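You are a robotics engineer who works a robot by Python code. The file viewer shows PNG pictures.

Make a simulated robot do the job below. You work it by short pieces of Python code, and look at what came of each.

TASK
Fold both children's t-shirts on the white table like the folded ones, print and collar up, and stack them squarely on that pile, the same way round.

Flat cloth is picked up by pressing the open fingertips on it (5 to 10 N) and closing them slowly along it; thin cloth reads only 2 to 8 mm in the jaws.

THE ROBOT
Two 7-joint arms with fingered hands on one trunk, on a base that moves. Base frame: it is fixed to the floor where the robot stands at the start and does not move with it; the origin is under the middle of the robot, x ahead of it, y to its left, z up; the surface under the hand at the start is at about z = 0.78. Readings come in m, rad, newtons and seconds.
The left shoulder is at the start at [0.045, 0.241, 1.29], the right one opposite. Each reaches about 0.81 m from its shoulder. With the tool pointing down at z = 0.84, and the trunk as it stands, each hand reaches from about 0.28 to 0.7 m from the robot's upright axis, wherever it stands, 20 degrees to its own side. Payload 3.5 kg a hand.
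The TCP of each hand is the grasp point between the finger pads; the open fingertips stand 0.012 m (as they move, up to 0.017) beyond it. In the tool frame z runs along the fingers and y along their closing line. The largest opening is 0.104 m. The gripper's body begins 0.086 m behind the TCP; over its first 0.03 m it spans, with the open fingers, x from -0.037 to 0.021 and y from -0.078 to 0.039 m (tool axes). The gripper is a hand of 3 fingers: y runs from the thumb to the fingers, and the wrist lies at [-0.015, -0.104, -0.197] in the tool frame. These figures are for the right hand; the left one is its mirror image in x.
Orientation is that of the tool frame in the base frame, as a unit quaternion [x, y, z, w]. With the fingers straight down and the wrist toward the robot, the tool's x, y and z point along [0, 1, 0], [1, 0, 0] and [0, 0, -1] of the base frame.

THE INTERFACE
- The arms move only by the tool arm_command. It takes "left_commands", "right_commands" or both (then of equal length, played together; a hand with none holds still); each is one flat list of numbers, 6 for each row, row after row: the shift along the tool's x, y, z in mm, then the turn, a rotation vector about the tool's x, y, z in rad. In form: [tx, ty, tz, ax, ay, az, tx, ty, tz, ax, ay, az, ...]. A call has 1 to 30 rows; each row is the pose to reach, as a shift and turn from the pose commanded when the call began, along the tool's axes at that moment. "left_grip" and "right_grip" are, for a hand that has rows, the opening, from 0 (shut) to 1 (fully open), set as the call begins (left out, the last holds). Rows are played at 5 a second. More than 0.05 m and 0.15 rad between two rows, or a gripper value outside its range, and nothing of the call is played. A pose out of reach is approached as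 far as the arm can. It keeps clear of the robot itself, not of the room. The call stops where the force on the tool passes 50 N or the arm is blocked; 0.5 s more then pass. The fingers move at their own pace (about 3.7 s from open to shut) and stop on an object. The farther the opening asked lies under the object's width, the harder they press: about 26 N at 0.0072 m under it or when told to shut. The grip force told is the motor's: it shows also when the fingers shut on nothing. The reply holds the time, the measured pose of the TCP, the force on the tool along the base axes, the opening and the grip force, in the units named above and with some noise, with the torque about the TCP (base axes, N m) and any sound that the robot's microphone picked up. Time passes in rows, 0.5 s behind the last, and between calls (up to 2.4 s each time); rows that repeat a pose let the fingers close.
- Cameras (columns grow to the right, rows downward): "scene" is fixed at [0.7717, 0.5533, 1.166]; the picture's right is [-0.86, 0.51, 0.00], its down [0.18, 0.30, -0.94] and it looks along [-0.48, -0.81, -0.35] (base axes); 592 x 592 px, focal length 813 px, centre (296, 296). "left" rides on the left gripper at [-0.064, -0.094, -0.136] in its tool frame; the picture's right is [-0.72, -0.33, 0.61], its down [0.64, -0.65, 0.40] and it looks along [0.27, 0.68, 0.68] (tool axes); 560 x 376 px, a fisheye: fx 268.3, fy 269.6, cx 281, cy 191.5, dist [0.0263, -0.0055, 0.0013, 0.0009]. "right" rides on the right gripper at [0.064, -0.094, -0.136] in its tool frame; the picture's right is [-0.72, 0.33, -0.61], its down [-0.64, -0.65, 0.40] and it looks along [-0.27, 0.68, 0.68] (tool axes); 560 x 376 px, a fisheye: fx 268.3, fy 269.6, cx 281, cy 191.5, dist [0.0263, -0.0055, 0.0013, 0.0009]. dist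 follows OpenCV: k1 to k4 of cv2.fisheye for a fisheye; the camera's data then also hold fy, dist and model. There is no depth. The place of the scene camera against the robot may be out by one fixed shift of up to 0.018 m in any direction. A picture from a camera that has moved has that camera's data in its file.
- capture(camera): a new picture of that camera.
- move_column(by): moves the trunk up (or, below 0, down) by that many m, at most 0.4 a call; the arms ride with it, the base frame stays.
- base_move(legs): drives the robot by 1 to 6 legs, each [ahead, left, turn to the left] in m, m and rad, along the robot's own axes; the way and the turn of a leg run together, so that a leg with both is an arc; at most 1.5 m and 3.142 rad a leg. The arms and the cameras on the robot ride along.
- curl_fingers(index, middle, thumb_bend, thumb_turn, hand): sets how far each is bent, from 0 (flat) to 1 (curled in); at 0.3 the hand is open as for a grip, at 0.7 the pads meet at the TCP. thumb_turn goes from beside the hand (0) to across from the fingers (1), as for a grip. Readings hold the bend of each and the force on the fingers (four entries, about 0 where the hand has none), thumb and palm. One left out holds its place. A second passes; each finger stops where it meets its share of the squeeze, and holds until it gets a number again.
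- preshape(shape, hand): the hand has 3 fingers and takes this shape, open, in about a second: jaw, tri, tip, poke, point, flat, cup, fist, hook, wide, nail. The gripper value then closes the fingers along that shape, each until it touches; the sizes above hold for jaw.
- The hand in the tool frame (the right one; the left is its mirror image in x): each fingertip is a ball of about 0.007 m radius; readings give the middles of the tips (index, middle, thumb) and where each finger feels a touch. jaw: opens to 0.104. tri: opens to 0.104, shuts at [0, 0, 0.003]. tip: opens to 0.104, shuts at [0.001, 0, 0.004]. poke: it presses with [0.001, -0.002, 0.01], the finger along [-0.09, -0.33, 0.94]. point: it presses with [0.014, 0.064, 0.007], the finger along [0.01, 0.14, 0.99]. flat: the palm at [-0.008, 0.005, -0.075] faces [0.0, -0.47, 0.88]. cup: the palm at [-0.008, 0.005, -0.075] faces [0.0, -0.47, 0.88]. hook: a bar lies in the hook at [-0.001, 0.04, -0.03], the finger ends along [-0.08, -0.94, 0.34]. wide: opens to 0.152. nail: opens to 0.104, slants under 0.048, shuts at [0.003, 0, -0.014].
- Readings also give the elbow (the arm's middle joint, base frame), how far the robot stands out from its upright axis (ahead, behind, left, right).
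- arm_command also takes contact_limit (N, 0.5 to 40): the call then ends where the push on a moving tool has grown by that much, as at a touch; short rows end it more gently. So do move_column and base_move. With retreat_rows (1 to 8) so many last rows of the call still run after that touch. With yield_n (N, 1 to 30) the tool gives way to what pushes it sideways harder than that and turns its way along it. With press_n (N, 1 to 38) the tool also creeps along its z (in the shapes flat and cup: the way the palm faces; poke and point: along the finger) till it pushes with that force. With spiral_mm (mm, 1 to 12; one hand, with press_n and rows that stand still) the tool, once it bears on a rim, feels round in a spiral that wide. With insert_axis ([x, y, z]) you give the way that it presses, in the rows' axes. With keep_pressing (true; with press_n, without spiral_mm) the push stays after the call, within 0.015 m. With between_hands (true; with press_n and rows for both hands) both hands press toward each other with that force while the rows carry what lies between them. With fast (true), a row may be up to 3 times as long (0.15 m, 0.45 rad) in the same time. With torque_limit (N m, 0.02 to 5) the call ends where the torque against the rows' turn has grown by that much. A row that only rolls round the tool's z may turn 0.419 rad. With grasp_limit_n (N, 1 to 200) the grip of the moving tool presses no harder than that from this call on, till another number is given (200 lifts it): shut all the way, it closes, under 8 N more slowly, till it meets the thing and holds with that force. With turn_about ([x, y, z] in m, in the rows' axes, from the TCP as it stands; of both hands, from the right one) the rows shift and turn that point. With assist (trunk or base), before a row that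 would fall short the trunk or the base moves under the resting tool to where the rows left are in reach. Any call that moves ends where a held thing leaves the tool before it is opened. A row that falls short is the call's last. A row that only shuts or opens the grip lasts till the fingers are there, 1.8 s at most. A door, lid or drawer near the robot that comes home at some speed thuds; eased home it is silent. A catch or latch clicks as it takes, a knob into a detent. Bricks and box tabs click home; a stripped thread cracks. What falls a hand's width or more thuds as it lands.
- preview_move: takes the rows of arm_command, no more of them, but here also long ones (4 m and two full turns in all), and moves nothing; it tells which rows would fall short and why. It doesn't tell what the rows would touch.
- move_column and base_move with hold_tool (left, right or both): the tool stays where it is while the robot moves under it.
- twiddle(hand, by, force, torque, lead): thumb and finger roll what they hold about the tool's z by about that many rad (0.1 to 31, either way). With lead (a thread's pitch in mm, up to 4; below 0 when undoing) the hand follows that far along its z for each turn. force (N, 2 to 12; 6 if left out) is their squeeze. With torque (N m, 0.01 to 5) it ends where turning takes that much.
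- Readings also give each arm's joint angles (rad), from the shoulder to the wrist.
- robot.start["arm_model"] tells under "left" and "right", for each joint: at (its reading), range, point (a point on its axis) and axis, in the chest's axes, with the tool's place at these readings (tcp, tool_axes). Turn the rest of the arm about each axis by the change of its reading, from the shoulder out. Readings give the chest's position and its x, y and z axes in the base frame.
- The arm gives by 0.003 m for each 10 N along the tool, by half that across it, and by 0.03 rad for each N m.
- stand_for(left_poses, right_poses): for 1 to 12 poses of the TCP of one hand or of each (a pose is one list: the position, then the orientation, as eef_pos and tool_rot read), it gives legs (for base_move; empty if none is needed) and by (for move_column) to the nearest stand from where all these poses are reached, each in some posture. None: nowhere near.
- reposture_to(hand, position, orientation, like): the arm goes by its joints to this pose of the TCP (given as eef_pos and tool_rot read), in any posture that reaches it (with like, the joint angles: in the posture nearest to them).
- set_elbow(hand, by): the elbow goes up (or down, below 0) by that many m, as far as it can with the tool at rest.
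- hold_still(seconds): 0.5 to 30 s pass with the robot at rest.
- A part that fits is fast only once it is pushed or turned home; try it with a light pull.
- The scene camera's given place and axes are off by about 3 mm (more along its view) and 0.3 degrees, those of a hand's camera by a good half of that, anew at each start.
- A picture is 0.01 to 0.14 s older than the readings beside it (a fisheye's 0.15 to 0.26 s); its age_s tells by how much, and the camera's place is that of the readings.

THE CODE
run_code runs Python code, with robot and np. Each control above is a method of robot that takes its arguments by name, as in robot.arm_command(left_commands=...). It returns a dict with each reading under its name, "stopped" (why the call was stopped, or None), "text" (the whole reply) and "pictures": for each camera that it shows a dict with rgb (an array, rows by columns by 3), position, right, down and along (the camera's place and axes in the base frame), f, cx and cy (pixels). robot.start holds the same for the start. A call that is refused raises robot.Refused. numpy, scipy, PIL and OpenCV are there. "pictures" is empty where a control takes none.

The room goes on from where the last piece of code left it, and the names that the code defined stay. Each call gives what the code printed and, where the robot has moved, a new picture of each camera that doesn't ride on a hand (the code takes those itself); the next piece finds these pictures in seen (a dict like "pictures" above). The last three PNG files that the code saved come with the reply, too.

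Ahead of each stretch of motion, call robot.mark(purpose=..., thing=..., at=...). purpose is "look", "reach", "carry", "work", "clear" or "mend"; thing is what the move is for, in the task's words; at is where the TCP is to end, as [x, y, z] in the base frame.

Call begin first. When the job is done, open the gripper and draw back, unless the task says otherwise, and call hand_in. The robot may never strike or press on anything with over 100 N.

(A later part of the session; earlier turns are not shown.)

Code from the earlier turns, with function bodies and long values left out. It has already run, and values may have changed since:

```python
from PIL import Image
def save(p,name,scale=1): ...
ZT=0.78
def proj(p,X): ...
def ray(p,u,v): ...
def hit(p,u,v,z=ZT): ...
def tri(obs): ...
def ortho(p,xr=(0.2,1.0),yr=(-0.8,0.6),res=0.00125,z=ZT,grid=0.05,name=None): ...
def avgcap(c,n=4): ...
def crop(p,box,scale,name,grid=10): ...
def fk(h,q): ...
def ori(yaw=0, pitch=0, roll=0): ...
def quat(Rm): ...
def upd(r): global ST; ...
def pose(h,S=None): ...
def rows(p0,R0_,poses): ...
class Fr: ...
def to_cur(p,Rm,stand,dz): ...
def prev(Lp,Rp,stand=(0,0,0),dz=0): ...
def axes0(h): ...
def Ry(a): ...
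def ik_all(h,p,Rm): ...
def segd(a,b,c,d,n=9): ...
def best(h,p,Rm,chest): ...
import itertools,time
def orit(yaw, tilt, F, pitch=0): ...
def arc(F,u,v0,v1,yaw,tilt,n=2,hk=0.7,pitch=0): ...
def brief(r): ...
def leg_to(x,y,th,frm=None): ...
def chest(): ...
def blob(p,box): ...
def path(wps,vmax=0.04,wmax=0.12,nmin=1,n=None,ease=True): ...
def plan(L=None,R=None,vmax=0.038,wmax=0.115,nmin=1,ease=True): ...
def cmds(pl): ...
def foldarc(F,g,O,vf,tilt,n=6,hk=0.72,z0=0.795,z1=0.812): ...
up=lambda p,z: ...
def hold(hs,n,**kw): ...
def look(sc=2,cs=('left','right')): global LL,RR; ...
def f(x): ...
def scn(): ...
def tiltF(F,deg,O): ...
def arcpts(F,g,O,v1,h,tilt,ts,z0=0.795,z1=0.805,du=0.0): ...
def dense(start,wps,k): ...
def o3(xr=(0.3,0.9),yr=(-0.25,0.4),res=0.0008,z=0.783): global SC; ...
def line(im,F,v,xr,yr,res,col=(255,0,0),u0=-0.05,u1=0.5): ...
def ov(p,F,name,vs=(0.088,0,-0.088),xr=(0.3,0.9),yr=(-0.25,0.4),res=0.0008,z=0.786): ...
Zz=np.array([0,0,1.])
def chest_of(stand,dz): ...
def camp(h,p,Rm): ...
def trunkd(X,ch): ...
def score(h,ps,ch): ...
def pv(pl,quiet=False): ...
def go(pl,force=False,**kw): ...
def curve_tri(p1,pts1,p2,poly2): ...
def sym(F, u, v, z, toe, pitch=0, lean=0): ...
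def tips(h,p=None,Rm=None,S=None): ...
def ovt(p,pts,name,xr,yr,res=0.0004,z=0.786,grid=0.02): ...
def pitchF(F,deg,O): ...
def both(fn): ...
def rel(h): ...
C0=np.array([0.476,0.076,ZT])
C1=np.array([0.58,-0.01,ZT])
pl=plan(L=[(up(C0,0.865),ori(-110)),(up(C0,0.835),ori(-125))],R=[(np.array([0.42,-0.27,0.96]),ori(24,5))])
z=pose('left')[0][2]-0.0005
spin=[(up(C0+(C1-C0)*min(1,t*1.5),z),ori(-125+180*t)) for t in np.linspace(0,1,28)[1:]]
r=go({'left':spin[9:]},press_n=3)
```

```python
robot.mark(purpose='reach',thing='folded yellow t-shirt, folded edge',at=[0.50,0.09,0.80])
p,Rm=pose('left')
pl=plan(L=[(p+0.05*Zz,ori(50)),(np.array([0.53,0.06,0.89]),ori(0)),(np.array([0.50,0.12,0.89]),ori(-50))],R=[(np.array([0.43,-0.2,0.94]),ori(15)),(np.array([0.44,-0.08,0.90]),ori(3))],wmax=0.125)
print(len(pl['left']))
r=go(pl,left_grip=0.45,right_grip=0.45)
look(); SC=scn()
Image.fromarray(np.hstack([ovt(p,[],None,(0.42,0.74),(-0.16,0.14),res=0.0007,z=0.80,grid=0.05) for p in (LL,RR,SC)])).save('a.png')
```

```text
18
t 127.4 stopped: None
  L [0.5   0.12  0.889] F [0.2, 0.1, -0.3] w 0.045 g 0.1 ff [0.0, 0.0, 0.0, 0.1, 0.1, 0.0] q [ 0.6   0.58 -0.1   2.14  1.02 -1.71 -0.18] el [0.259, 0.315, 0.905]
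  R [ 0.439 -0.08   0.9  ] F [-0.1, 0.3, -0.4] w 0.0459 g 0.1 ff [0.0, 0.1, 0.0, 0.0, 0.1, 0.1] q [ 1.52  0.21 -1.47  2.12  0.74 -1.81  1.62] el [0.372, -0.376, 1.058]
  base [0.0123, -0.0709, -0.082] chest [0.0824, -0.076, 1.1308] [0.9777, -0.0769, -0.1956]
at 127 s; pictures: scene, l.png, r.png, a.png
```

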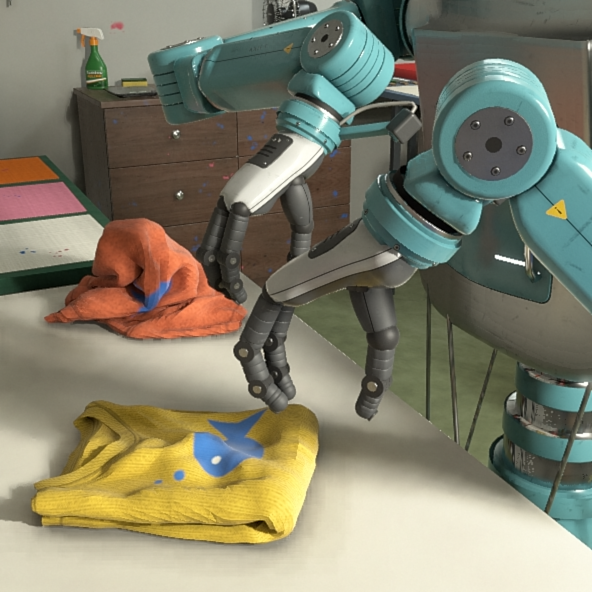

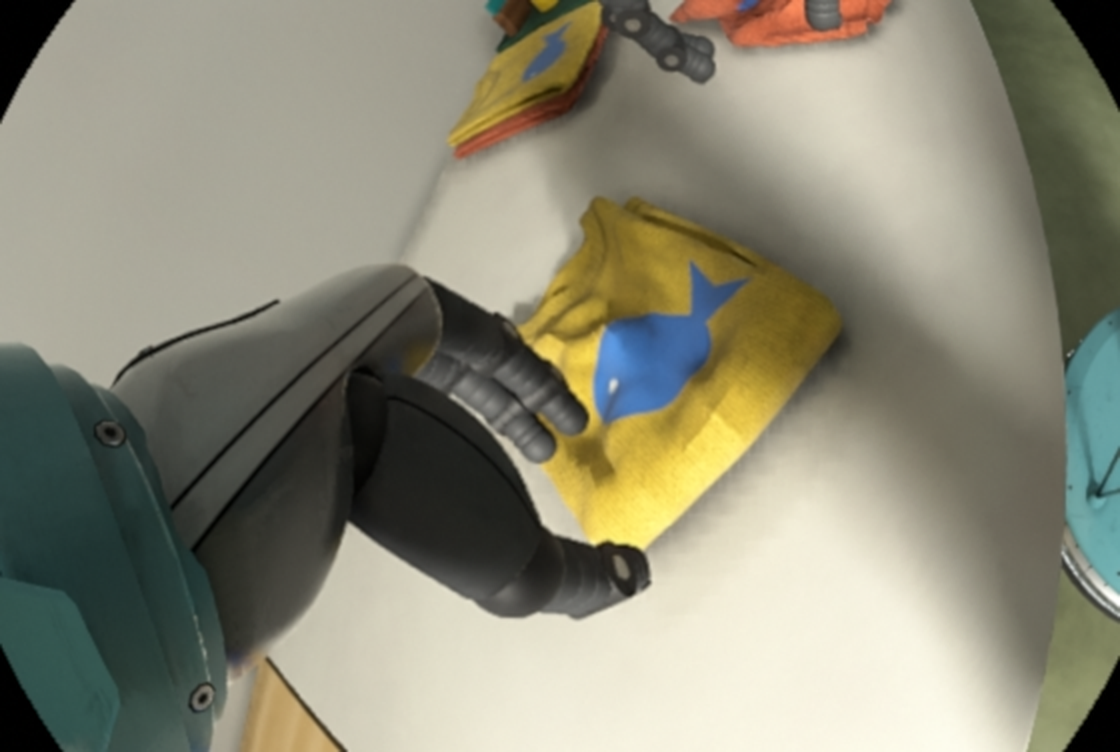

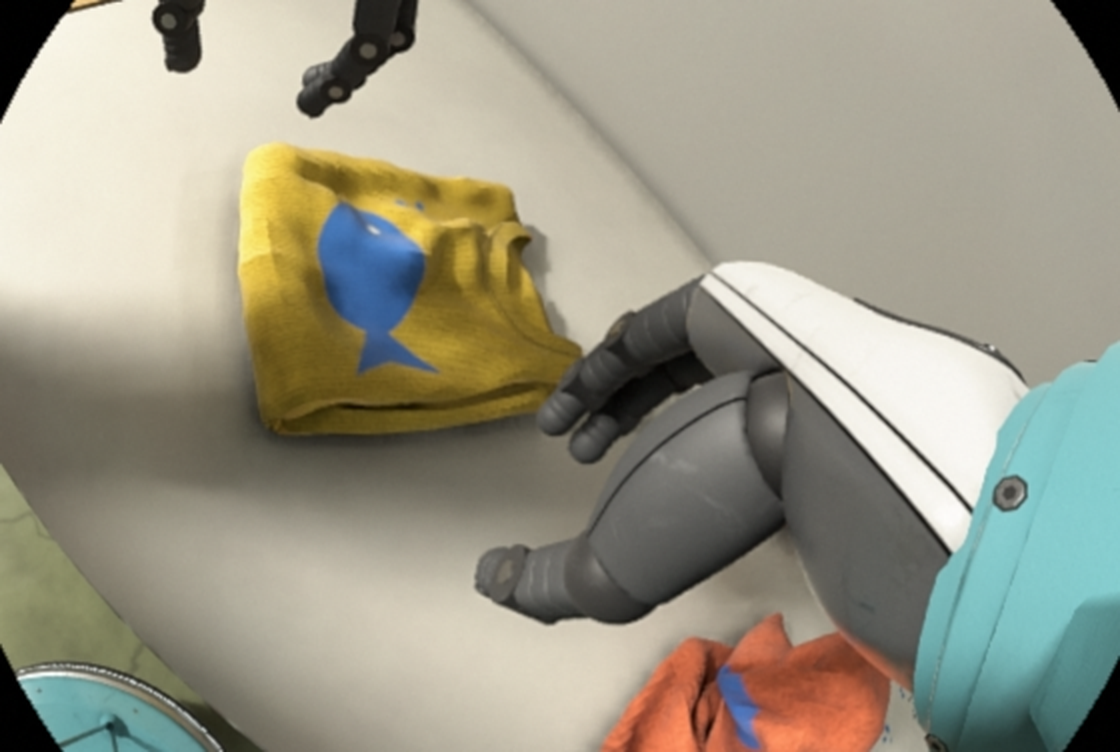

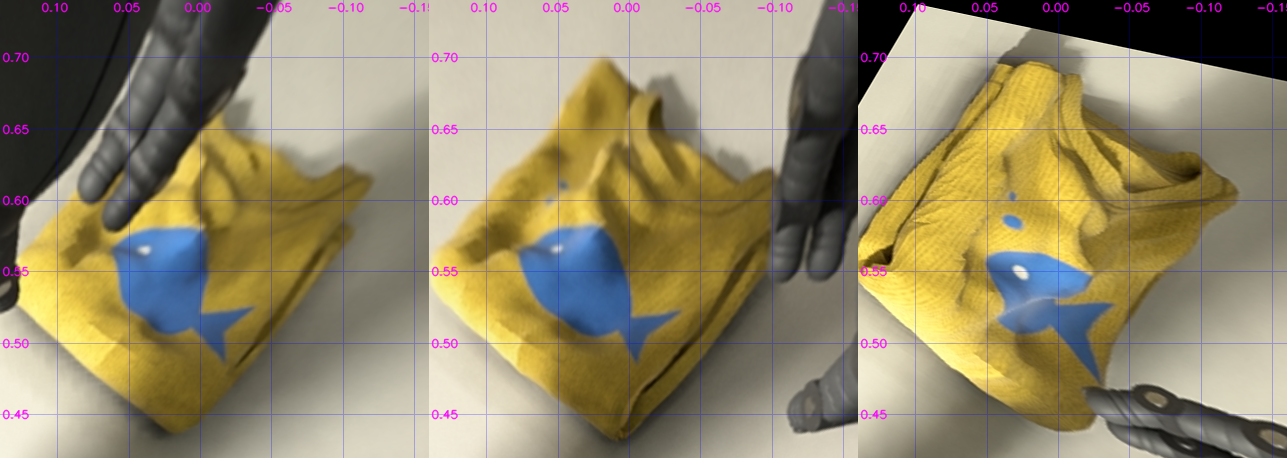

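```python
Image.fromarray(np.hstack([ovt(p,[],None,(0.40,0.60),(-0.04,0.16),res=0.0004,z=0.795,grid=0.02) for p in (LL,RR)])).save('a.png')
crop(SC,(20,385,340,560),3,'b.png',grid=0)
E=Fr((0.489,0.069),-43.5)
def eg(F,u,v,z,toe,pitch): return (F(u,v,z),ori(F.a-toe,pitch)),(F(u,-v,z),ori(F.a+toe,pitch))
out=[]
for bx,by,th in itertools.product((-0.06,-0.03,0,0.03,0.06),np.arange(-0.1,0.4,0.05),(-5,-15,-25,-35)):
    ch=chest_of((bx,by,th),0.16)
    ps=[eg(E,0.012,0.055,0.80,13,35),eg(E,0.12,0.055,0.97,13,35),eg(E,0.16,0.055,1.06,13,35)]
    out.append((float(round(min(score('left',[p[0] for p in ps],ch),score('right',[p[1] for p in ps],ch)),2)),bx,float(round(by,2)),th))
for by in (-0.05,0,0.05,0.1,0.15,0.2,0.25): print(max(o for o in out if abs(o[2]-by)<0.01))
PF=Fr((0.663,-0.378),-4)
for bx in (0.0,0.03,0.06):
    ch=chest_of((bx,-0.33,-4),0.16); print(bx,[round(score('left',[eg(PF,u,0.055,z,15,p)[0]],ch),2) for u,z,p in [(0.19,1.07,35),(0.12,0.98,30),(0.012,0.84,22)]])
```

```text
(0.0, 0, -0.05, -5)
(0.14, -0.06, 0.0, -5)
(0.14, -0.03, 0.05, -15)
(0.19, -0.06, 0.1, -15)
(0.27, -0.06, 0.15, -25)
(0.34, -0.06, 0.2, -25)
(0.4, -0.03, 0.25, -35)
0.0 [np.float64(-0.04), np.float64(0.53), np.float64(0.83)]
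0.03 [np.float64(0.22), np.float64(0.75), np.float64(0.87)]
0.06 [np.float64(0.5), np.float64(0.82), np.float64(0.75)]
at 127 s; pictures: a.png, b.png
```

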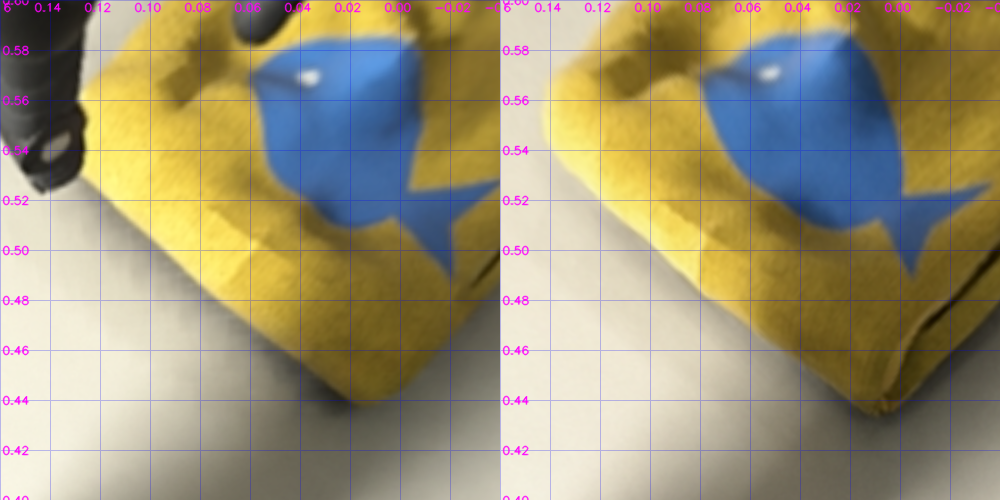

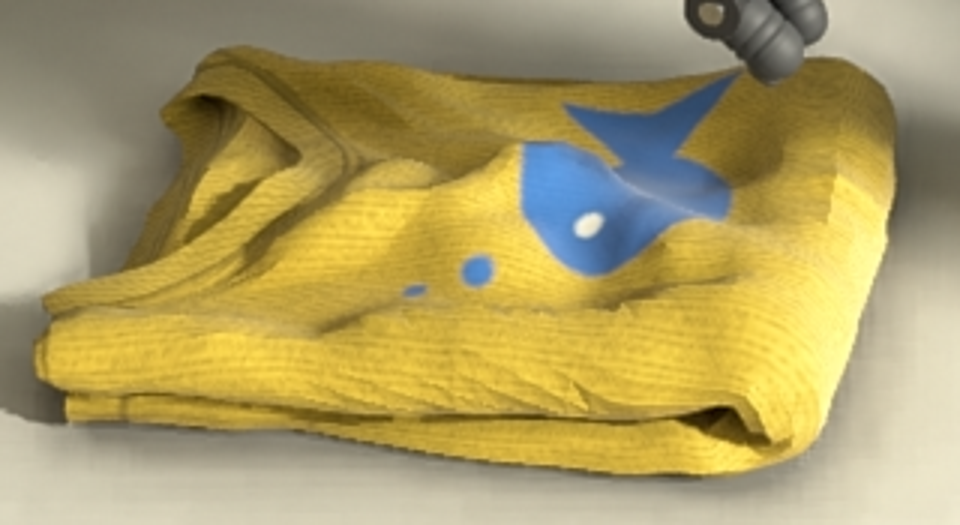

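```python
E=Fr((0.486,0.073),-40)
out=[]
for bx,by,th in itertools.product((-0.06,-0.03,0,0.03,0.06),np.arange(-0.1,0.4,0.05),(-5,-15,-25,-35)):
    ch=chest_of((bx,by,th),0.16)
    ps=[eg(E,0.019,0.054,0.80,15,22),eg(E,0.10,0.054,0.97,15,28),eg(E,0.16,0.054,1.07,15,35)]
    out.append((float(round(min(score('left',[p[0] for p in ps],ch),score('right',[p[1] for p in ps],ch)),2)),bx,float(round(by,2)),th))
for by in (-0.05,0,0.05,0.1,0.15,0.2,0.25): print(sorted([o for o in out if abs(o[2]-by)<0.01],reverse=True)[:3])
```

```text
[(0.1, -0.03, -0.05, -5), (0.08, 0, -0.05, -5), (0.08, -0.06, -0.05, -5)]
[(0.2, -0.06, 0.0, -5), (0.17, -0.03, 0.0, -5), (0.12, 0, 0.0, -5)]
[(0.27, -0.06, 0.05, -5), (0.23, -0.03, 0.05, -5), (0.22, -0.06, 0.05, -15)]
[(0.35, -0.06, 0.1, -5), (0.32, -0.06, 0.1, -15), (0.3, -0.03, 0.1, -5)]
[(0.4, -0.06, 0.15, -15), (0.37, -0.03, 0.15, -15), (0.35, -0.03, 0.15, -25)]
[(0.47, -0.06, 0.2, -25), (0.44, -0.06, 0.2, -15), (0.43, -0.03, 0.2, -25)]
[(0.57, -0.06, 0.25, -25), (0.52, -0.03, 0.25, -25), (0.49, -0.06, 0.25, -15)]
at 127 s; pictures: none, as the robot has not moved
```

```python
robot.mark(purpose='reach',thing='folded yellow t-shirt, folded edge',at=E(0.019,0.054,0.80).tolist())
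r=upd(robot.base_move(legs=[leg_to(-0.04,0.10,-12)])); brief(r)
a=eg(E,0.005,0.056,0.86,15,22); b=eg(E,0.012,0.054,0.832,15,22)
pl=plan(L=[a[0],b[0]],R=[a[1],b[1]],vmax=0.03); print(len(pl['left']))
r=go(pl)
look(); SC=scn()
g=eg(E,0.019,0.054,0.802,15,22); T=np.r_[tips('left',*g[0]),tips('right',*g[1])]; print(T)
Image.fromarray(np.hstack([ovt(p,T,None,(0.40,0.60),(-0.04,0.16),res=0.0004,z=0.795,grid=0.02) for p in (LL,RR)])).save('a.png')
```

```text
t 129.2 stopped: None
  L [0.465 0.227 0.889] F [-0.3, -0.8, 0.0] w 0.0451 g 0.0 ff [0.1, 0.1, 0.0, 0.0, 0.0, 0.0] q [ 0.6   0.58 -0.1   2.14  1.02 -1.71 -0.18] el [0.25, 0.45, 0.905]
  R [0.379 0.036 0.901] F [-0.1, 0.1, -0.6] w 0.0459 g 0.0 ff [0.0, 0.0, 0.0, 0.0, 0.0, 0.1] q [ 1.52  0.21 -1.47  2.13  0.74 -1.81  1.62] el [0.277, -0.249, 1.058]
  base [-0.0413, 0.0982, -0.207] chest [0.0263, 0.0844, 1.1308] [0.9606, -0.1974, -0.1954]
7
t 131.5 stopped: None
  L [0.53  0.106 0.833] F [0.3, 0.2, -0.2] w 0.0451 g 0.0 ff [0.0, 0.0, 0.0, 0.2, 0.0, 0.1] q [ 0.5   0.32 -0.23  1.89  0.81 -1.13 -0.38] el [0.223, 0.38, 0.861]
  R [0.46  0.024 0.832] F [1.4, 0.4, -0.3] w 0.0459 g 0.1 ff [0.0, 0.0, 0.0, 0.1, 0.1, 0.0] q [ 1.48  0.02 -1.82  1.76  0.31 -1.87  1.99] el [0.283, -0.19, 1.034]
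  base [-0.0388, 0.0995, -0.202] chest [0.0261, 0.0846, 1.1313] [0.9607, -0.1976, -0.1951]
[[ 0.547  0.075  0.81 ]
 [ 0.561  0.084  0.81 ]
 [ 0.519  0.125  0.788]
 [ 0.496  0.011  0.81 ]
 [ 0.489 -0.004  0.81 ]
 [ 0.441  0.031  0.788]]
at 132 s; pictures: scene, l.png, r.png, a.png
```

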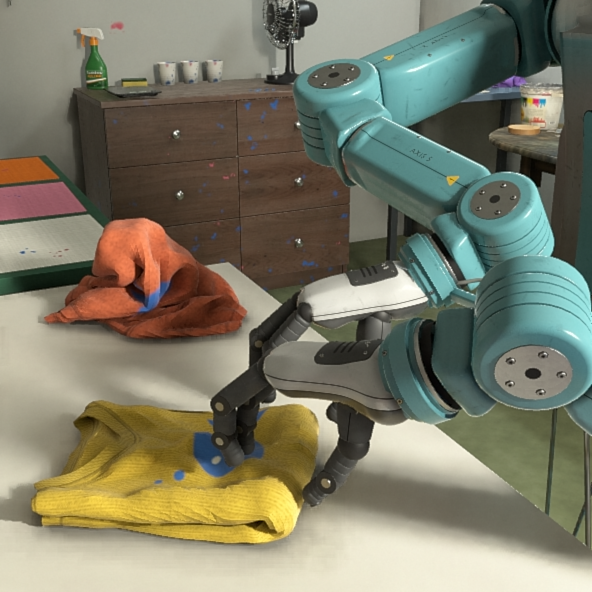

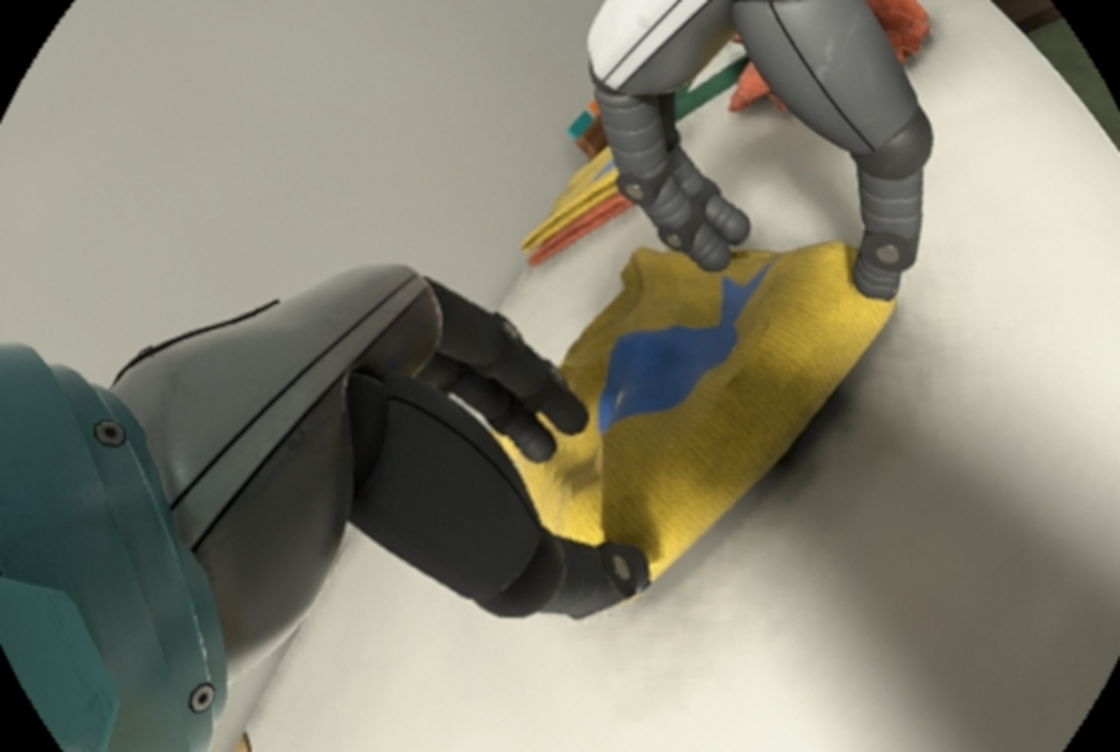

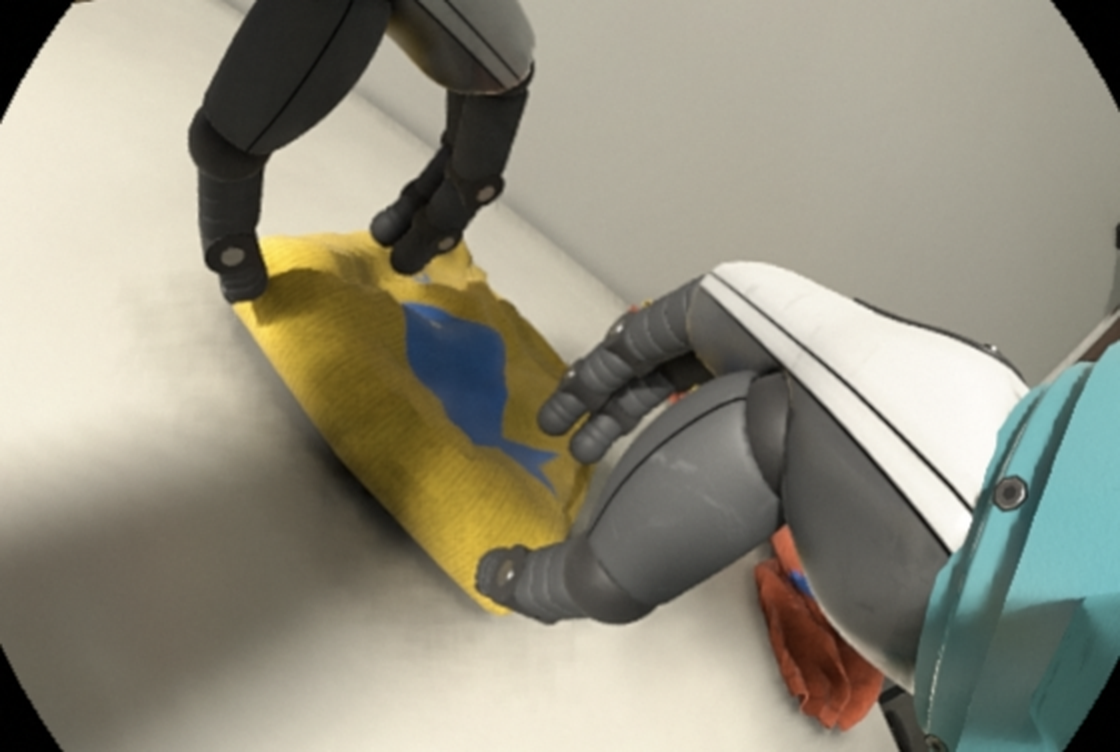

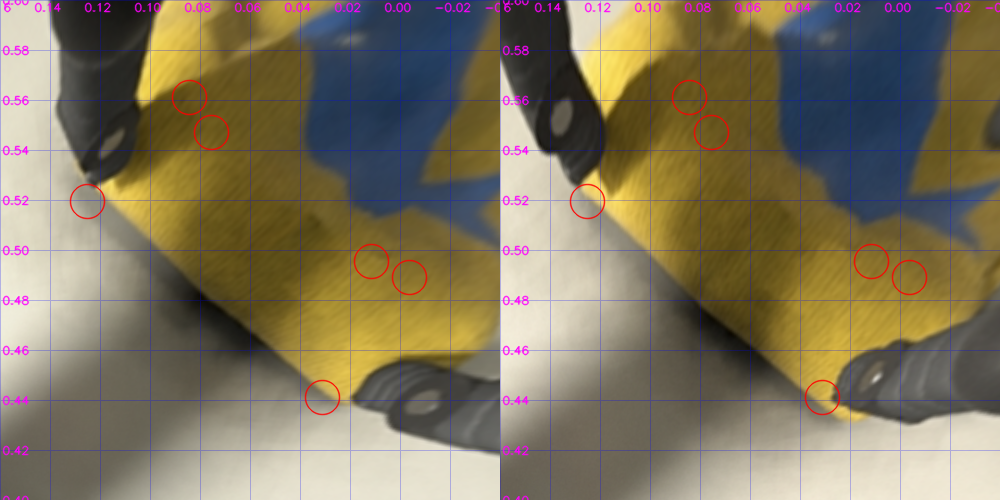

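```python
def egp(F,seq,v=0.054,toe=15):
    w=[eg(F,u,v,z,toe,p) for u,z,p in seq]; return {'left':[x[0] for x in w],'right':[x[1] for x in w]}
r=go(egp(E,[(0.013,0.822,22),(0.014,0.812,22),(0.016,0.804,22),(0.018,0.802,22)]))
r=go(egp(E,[(0.018+0.0004*i,0.802-0.00045*i,22) for i in range(1,9)]),left_grip=0,right_grip=0)
look(); SC=scn(); crop(SC,(20,385,340,560),3,'b.png',grid=0)
```

```text
t 132.6 stopped: None
  L [0.533 0.103 0.805] F [-0.9, 1.8, 5.6] w 0.0451 g 0.0 ff [0.0, 0.0, 0.0, 0.1, 5.3, 0.1] q [ 0.48  0.3  -0.25  1.81  0.81 -1.04 -0.44] el [0.215, 0.377, 0.857]
  R [0.464 0.021 0.804] F [-1.1, 0.8, 6.6] w 0.046 g 0.1 ff [0.0, 0.0, 0.0, 0.1, 6.2, 0.0] q [ 1.43  0.02 -1.85  1.7   0.26 -1.81  2.  ] el [0.277, -0.191, 1.02]
  base [-0.0389, 0.0996, -0.202] chest [0.0248, 0.085, 1.1316] [0.961, -0.1975, -0.1937]
t 134.7 stopped: None
  L [0.538 0.099 0.799] F [1.0, -1.9, 5.1] w 0.0 g 25.4 ff [0.0, 0.1, 0.0, 0.0, 0.2, 0.1] q [ 0.48  0.3  -0.25  1.78  0.82 -1.02 -0.46] el [0.216, 0.375, 0.857]
  R [0.469 0.017 0.799] F [2.2, 1.1, 4.5] w 0.0 g 18.0 ff [0.0, 0.1, 0.0, 0.0, 2.0, 0.0] q [ 1.42  0.03 -1.86  1.69  0.25 -1.79  2.  ] el [0.277, -0.192, 1.017]
  base [-0.0388, 0.0995, -0.202] chest [0.0254, 0.0846, 1.1314] [0.9608, -0.1977, -0.1943]
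at 135 s; pictures: scene, l.png, r.png, b.png
```

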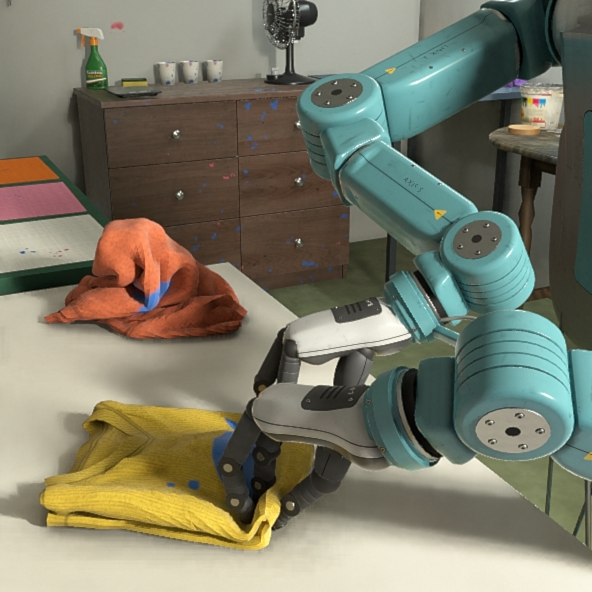

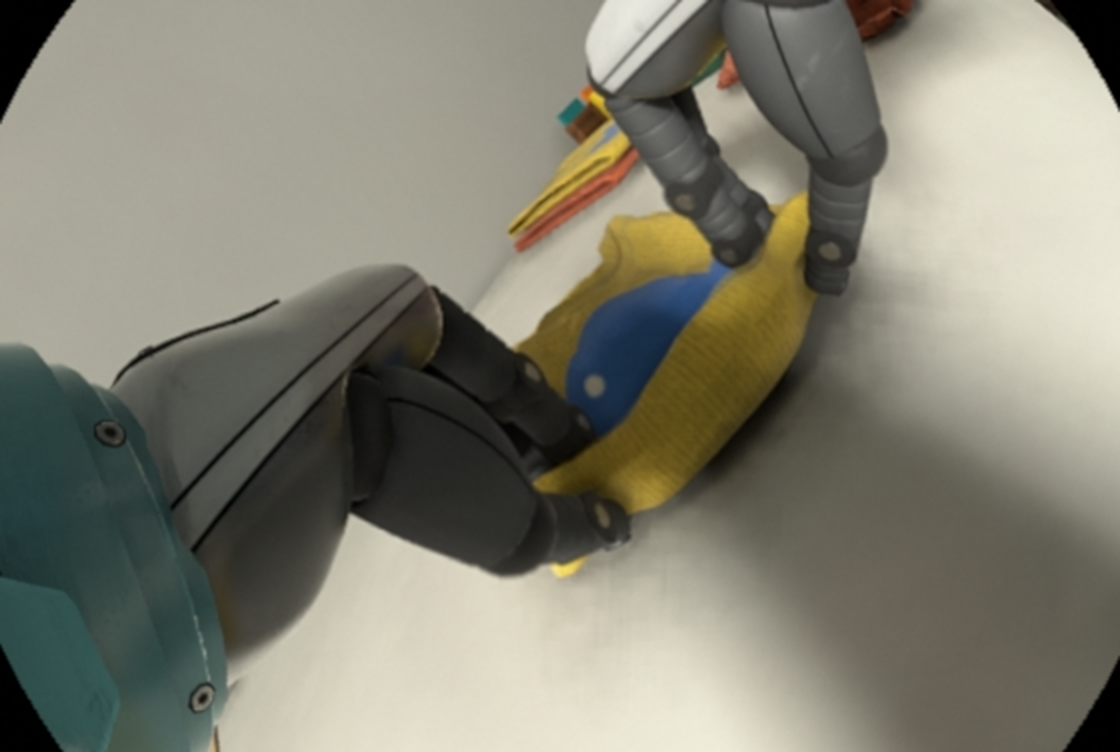

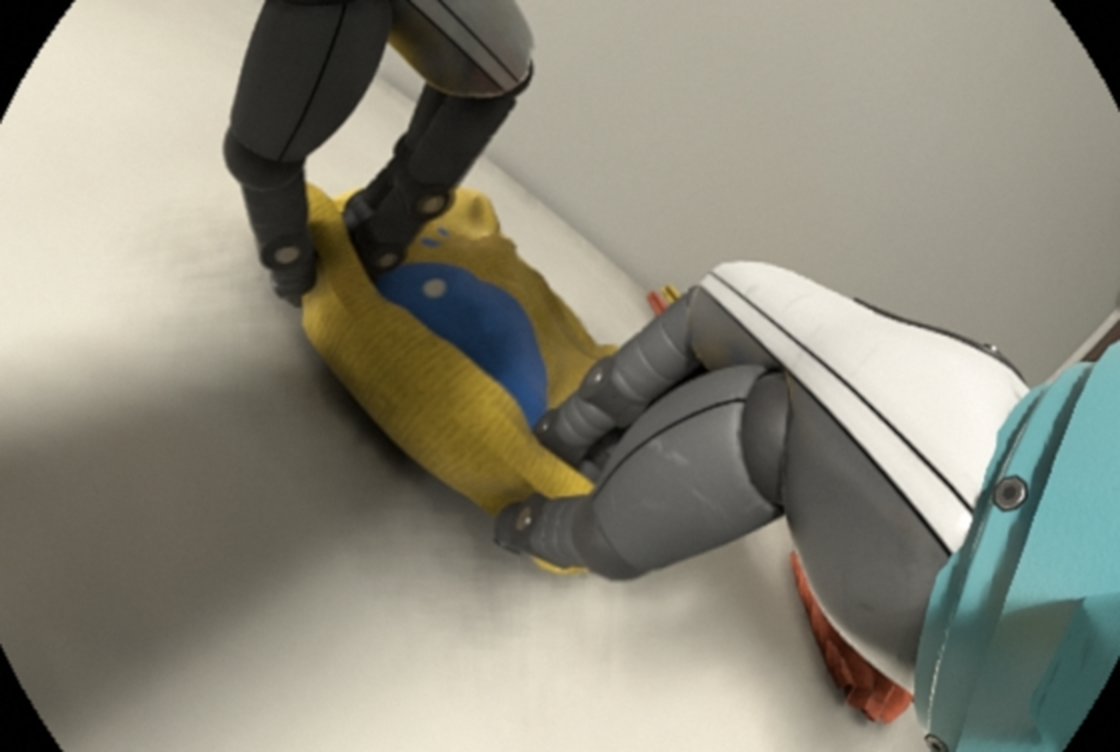

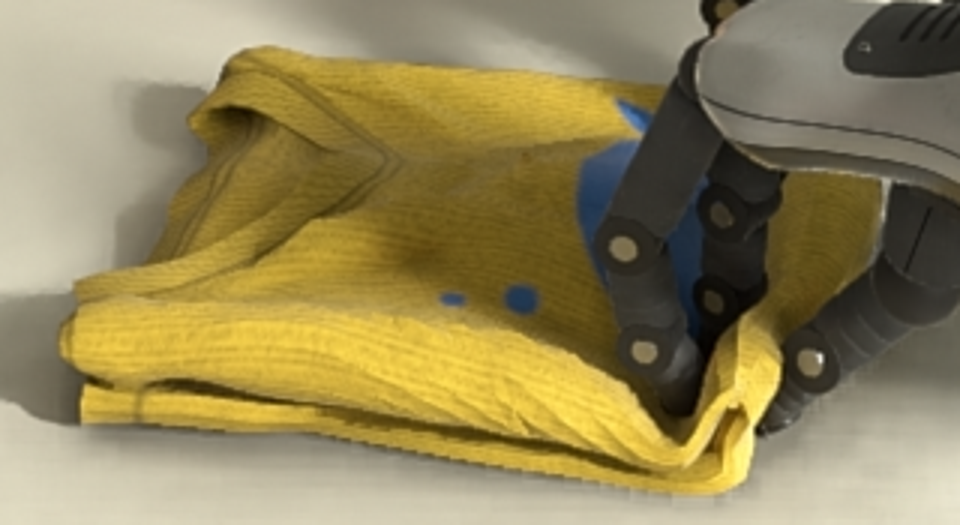

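```python
robot.mark(purpose='carry',thing='folded yellow t-shirt, to the pile',at=PF(0.019,0.054,0.835).tolist())
def hands(c,hd,z,pitch,v=0.055,toe=15):
    return eg(Fr(c,hd),0,v,z,toe,pitch)
def two(seq,**k):
    w=[hands(*s,**k) for s in seq]; return [x[0] for x in w],[x[1] for x in w]
Lw,Rw=two([(E(0.024,0)[:2],-40,0.83,22),(E(0.05,0)[:2],-38,0.90,24),(E(0.085,0)[:2],-30,0.99,27),((0.57,0.0),-12,1.08,30)])
pl=plan(L=Lw,R=Rw,vmax=0.02); print(len(pl['left']))
r=go(pl)
look()
```

```text
18
t 140.2 stopped: None
  L [0.584 0.052 1.075] F [-0.1, -1.6, -0.5] w 0.0 g 25.7 ff [0.0, 0.0, 0.0, 0.0, 0.1, 0.0] q [ 1.17  0.22 -0.53  1.94  0.3  -1.55  0.47] el [0.359, 0.316, 0.98]
  R [ 0.559 -0.054  1.077] F [1.1, 0.6, -1.3] w 0.0 g 25.7 ff [0.1, 0.1, 0.0, 0.1, 0.0, 0.0] q [ 1.91  0.49 -1.51  1.88  0.63 -1.22  1.31] el [0.244, -0.326, 1.168]
  base [-0.0388, 0.0995, -0.202] chest [0.0261, 0.0846, 1.1313] [0.9607, -0.1976, -0.1951]
at 140 s; pictures: scene, l.png, r.png
```

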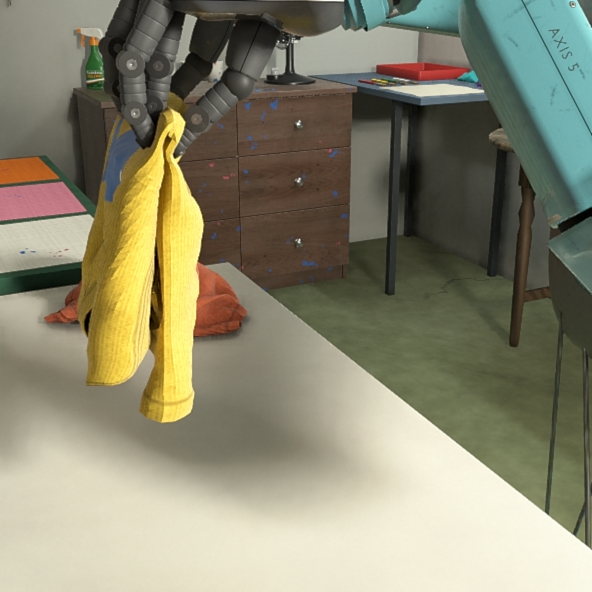

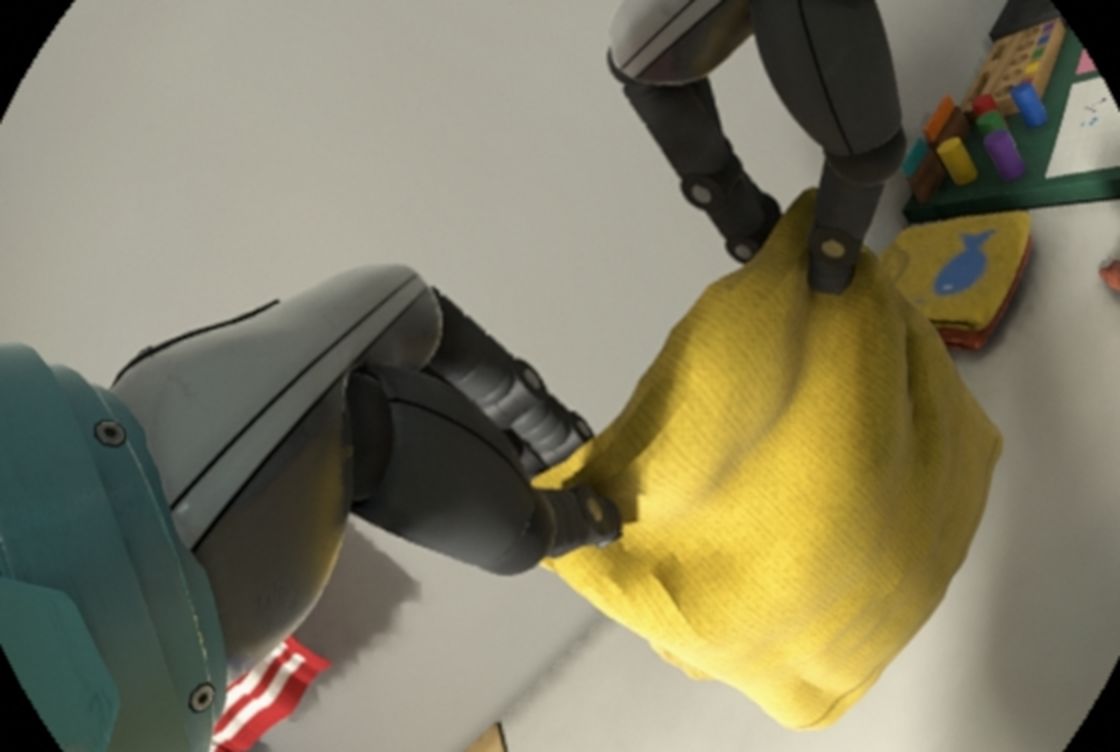

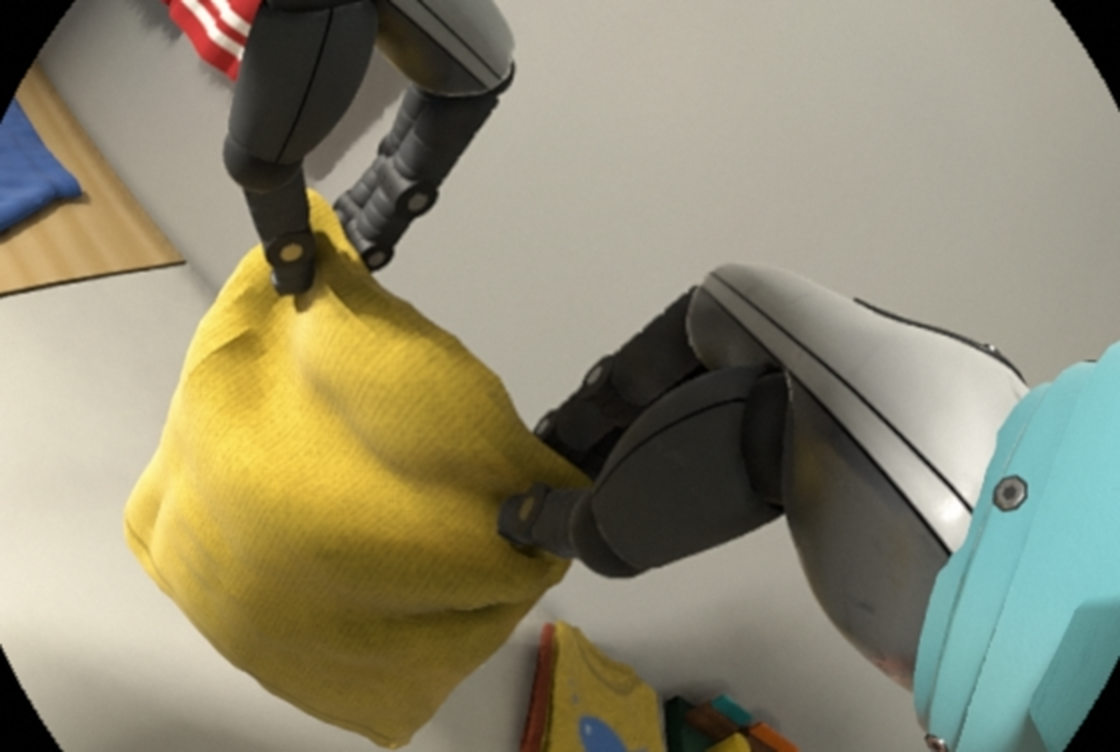

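```python
for nm,obs in [('hemL',[(LL,405,364),(RR,63,262)]),('hemR',[(LL,500,221),(RR,197,373)])]: print(nm,tri(obs))
SC=scn(); d=ray(SC,165,420); print(SC['position']+d*(0.08-SC['position'][1])/d[1]); d=ray(SC,95,385); print(SC['position']+d*(0.07-SC['position'][1])/d[1])
r=upd(robot.base_move(legs=[leg_to(0.055,-0.335,-4)])); brief(r)
look()
Image.fromarray(np.hstack([ovt(p,[],None,(0.6,0.96),(-0.55,-0.22),res=0.0006,z=0.812,grid=0.05) for p in (LL,RR)])).save('a.png')
```

```text
hemL (array([0.588, 0.072, 0.876]), [np.float64(0.0014800711625468394), np.float64(0.0014800711625467106)])
hemR (array([ 0.571, -0.118,  0.886]), [np.float64(0.001173313877758958), np.float64(0.0011733138777590831)])
[0.611 0.08  0.88 ]
[0.655 0.07  0.915]
t 143.5 stopped: None
  L [ 0.68  -0.302  1.075] F [0.4, -1.1, -1.0] w 0.0 g 26.4 ff [0.1, 0.0, 0.0, 0.1, 0.0, 0.0] q [ 1.17  0.22 -0.53  1.94  0.3  -1.55  0.47] el [0.42, -0.072, 0.98]
  R [ 0.67  -0.41   1.076] F [0.3, 0.9, -0.9] w 0.0 g 25.5 ff [0.1, 0.1, 0.1, 0.0, 0.0, 0.0] q [ 1.91  0.49 -1.51  1.88  0.63 -1.22  1.31] el [0.396, -0.723, 1.168]
  base [0.053, -0.3401, -0.062] chest [0.1232, -0.347, 1.1313] [0.9788, -0.0622, -0.1953]
at 144 s; pictures: scene, l.png, r.png, a.png
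```

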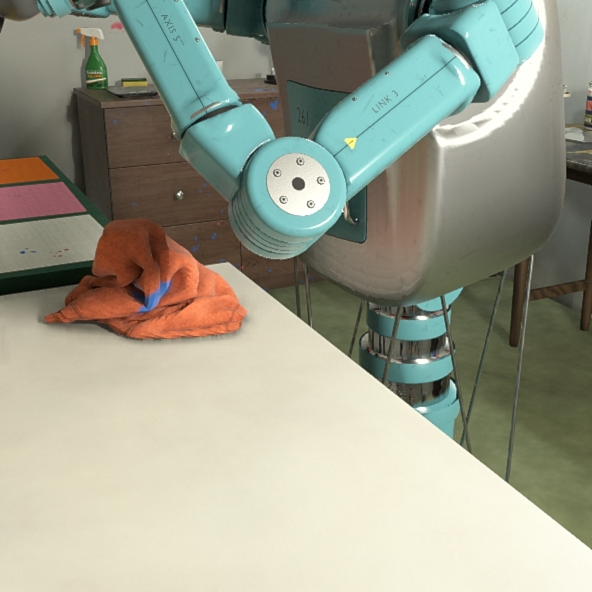

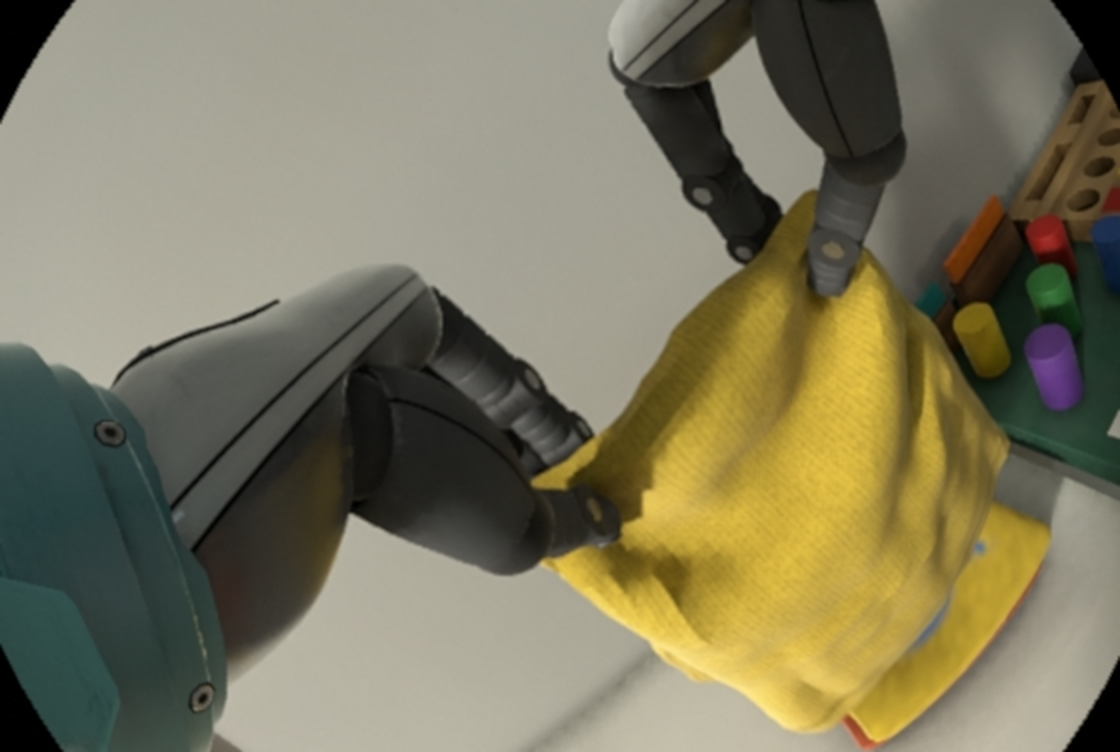

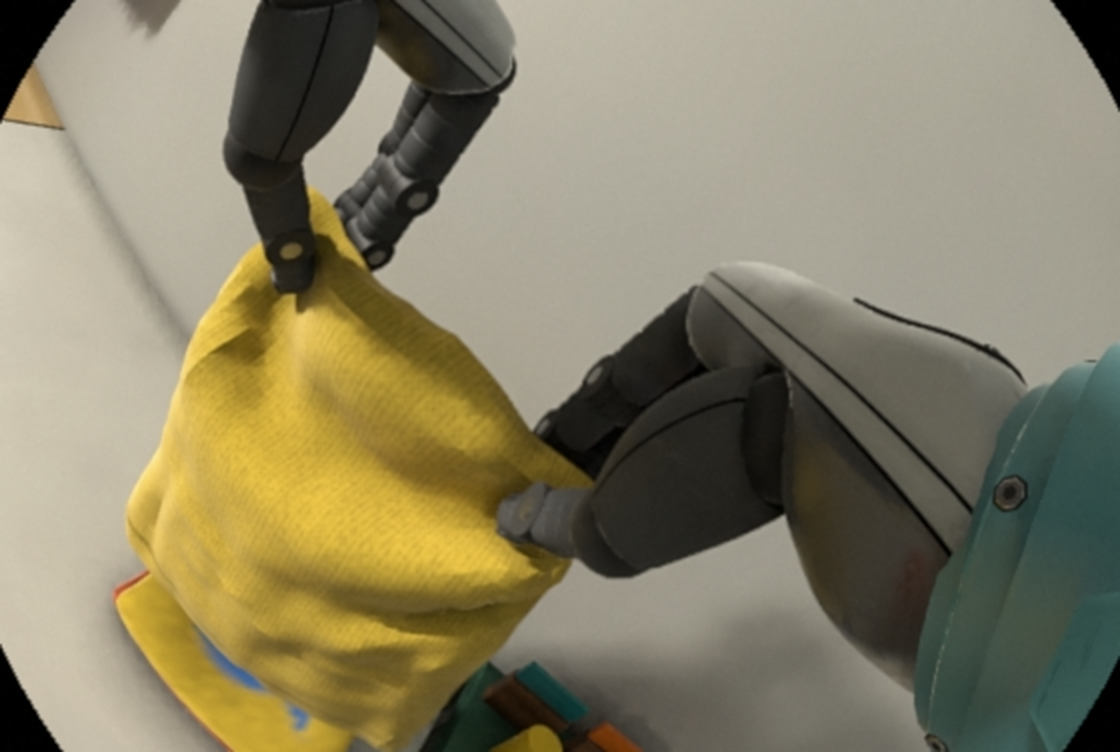

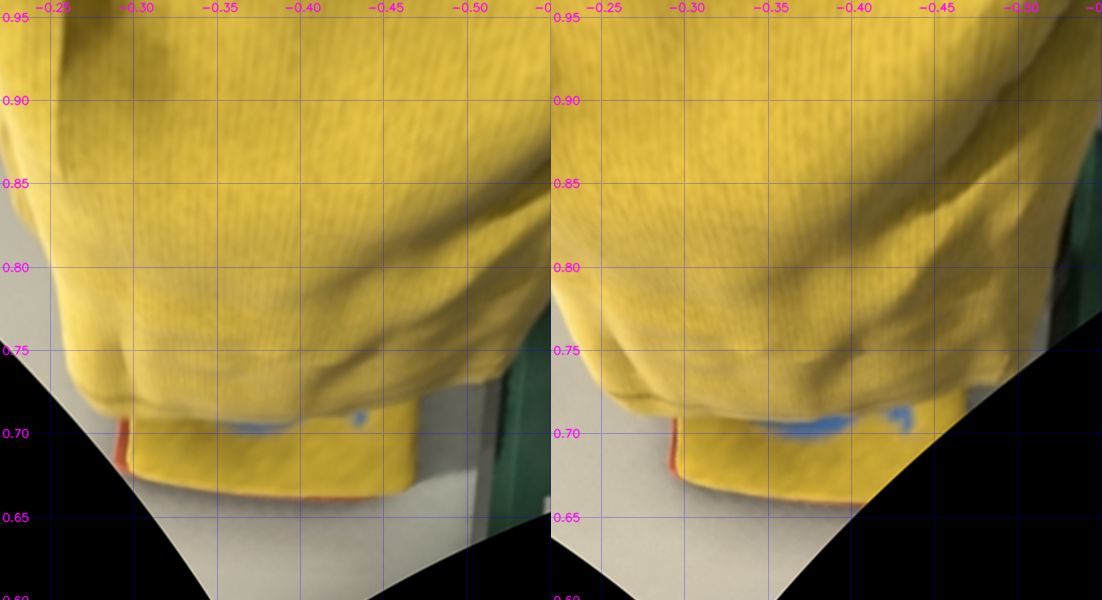

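```python
PF=Fr((0.663,-0.381),-4)
def pf(seq,hd=-4): return two([(PF(u,v)[:2],hd,z,p) for u,v,z,p in seq])
Lw,Rw=pf([(0.12,0.016,1.072,32),(0.19,0.011,1.05,35),(0.202,0.010,1.02,35),(0.19,0.009,0.998,35),(0.15,0.007,0.973,33),(0.11,0.005,0.942,31)])
pl=plan(L=Lw,R=Rw,vmax=0.015); print(len(pl['left']))
r=go(pl)
look()
```

```text
27
t 151.2 stopped: None
  L [ 0.776 -0.329  0.942] F [0.4, -1.1, -0.7] w 0.0 g 26.2 ff [0.0, 0.1, 0.1, 0.0, 0.1, 0.1] q [ 1.07  0.2  -0.68  1.47  0.18 -0.96  0.5 ] el [0.404, -0.082, 0.952]
  R [ 0.769 -0.437  0.943] F [1.5, 0.6, -0.3] w 0.0 g 25.4 ff [0.1, 0.0, 0.1, 0.0, 0.1, 0.0] q [ 1.58  0.41 -1.52  1.45  0.32 -0.83  1.25] el [0.404, -0.701, 1.074]
  base [0.0531, -0.3405, -0.062] chest [0.1233, -0.3471, 1.1307] [0.9787, -0.0622, -0.1956]
at 151 s; pictures: scene, l.png, r.png
```

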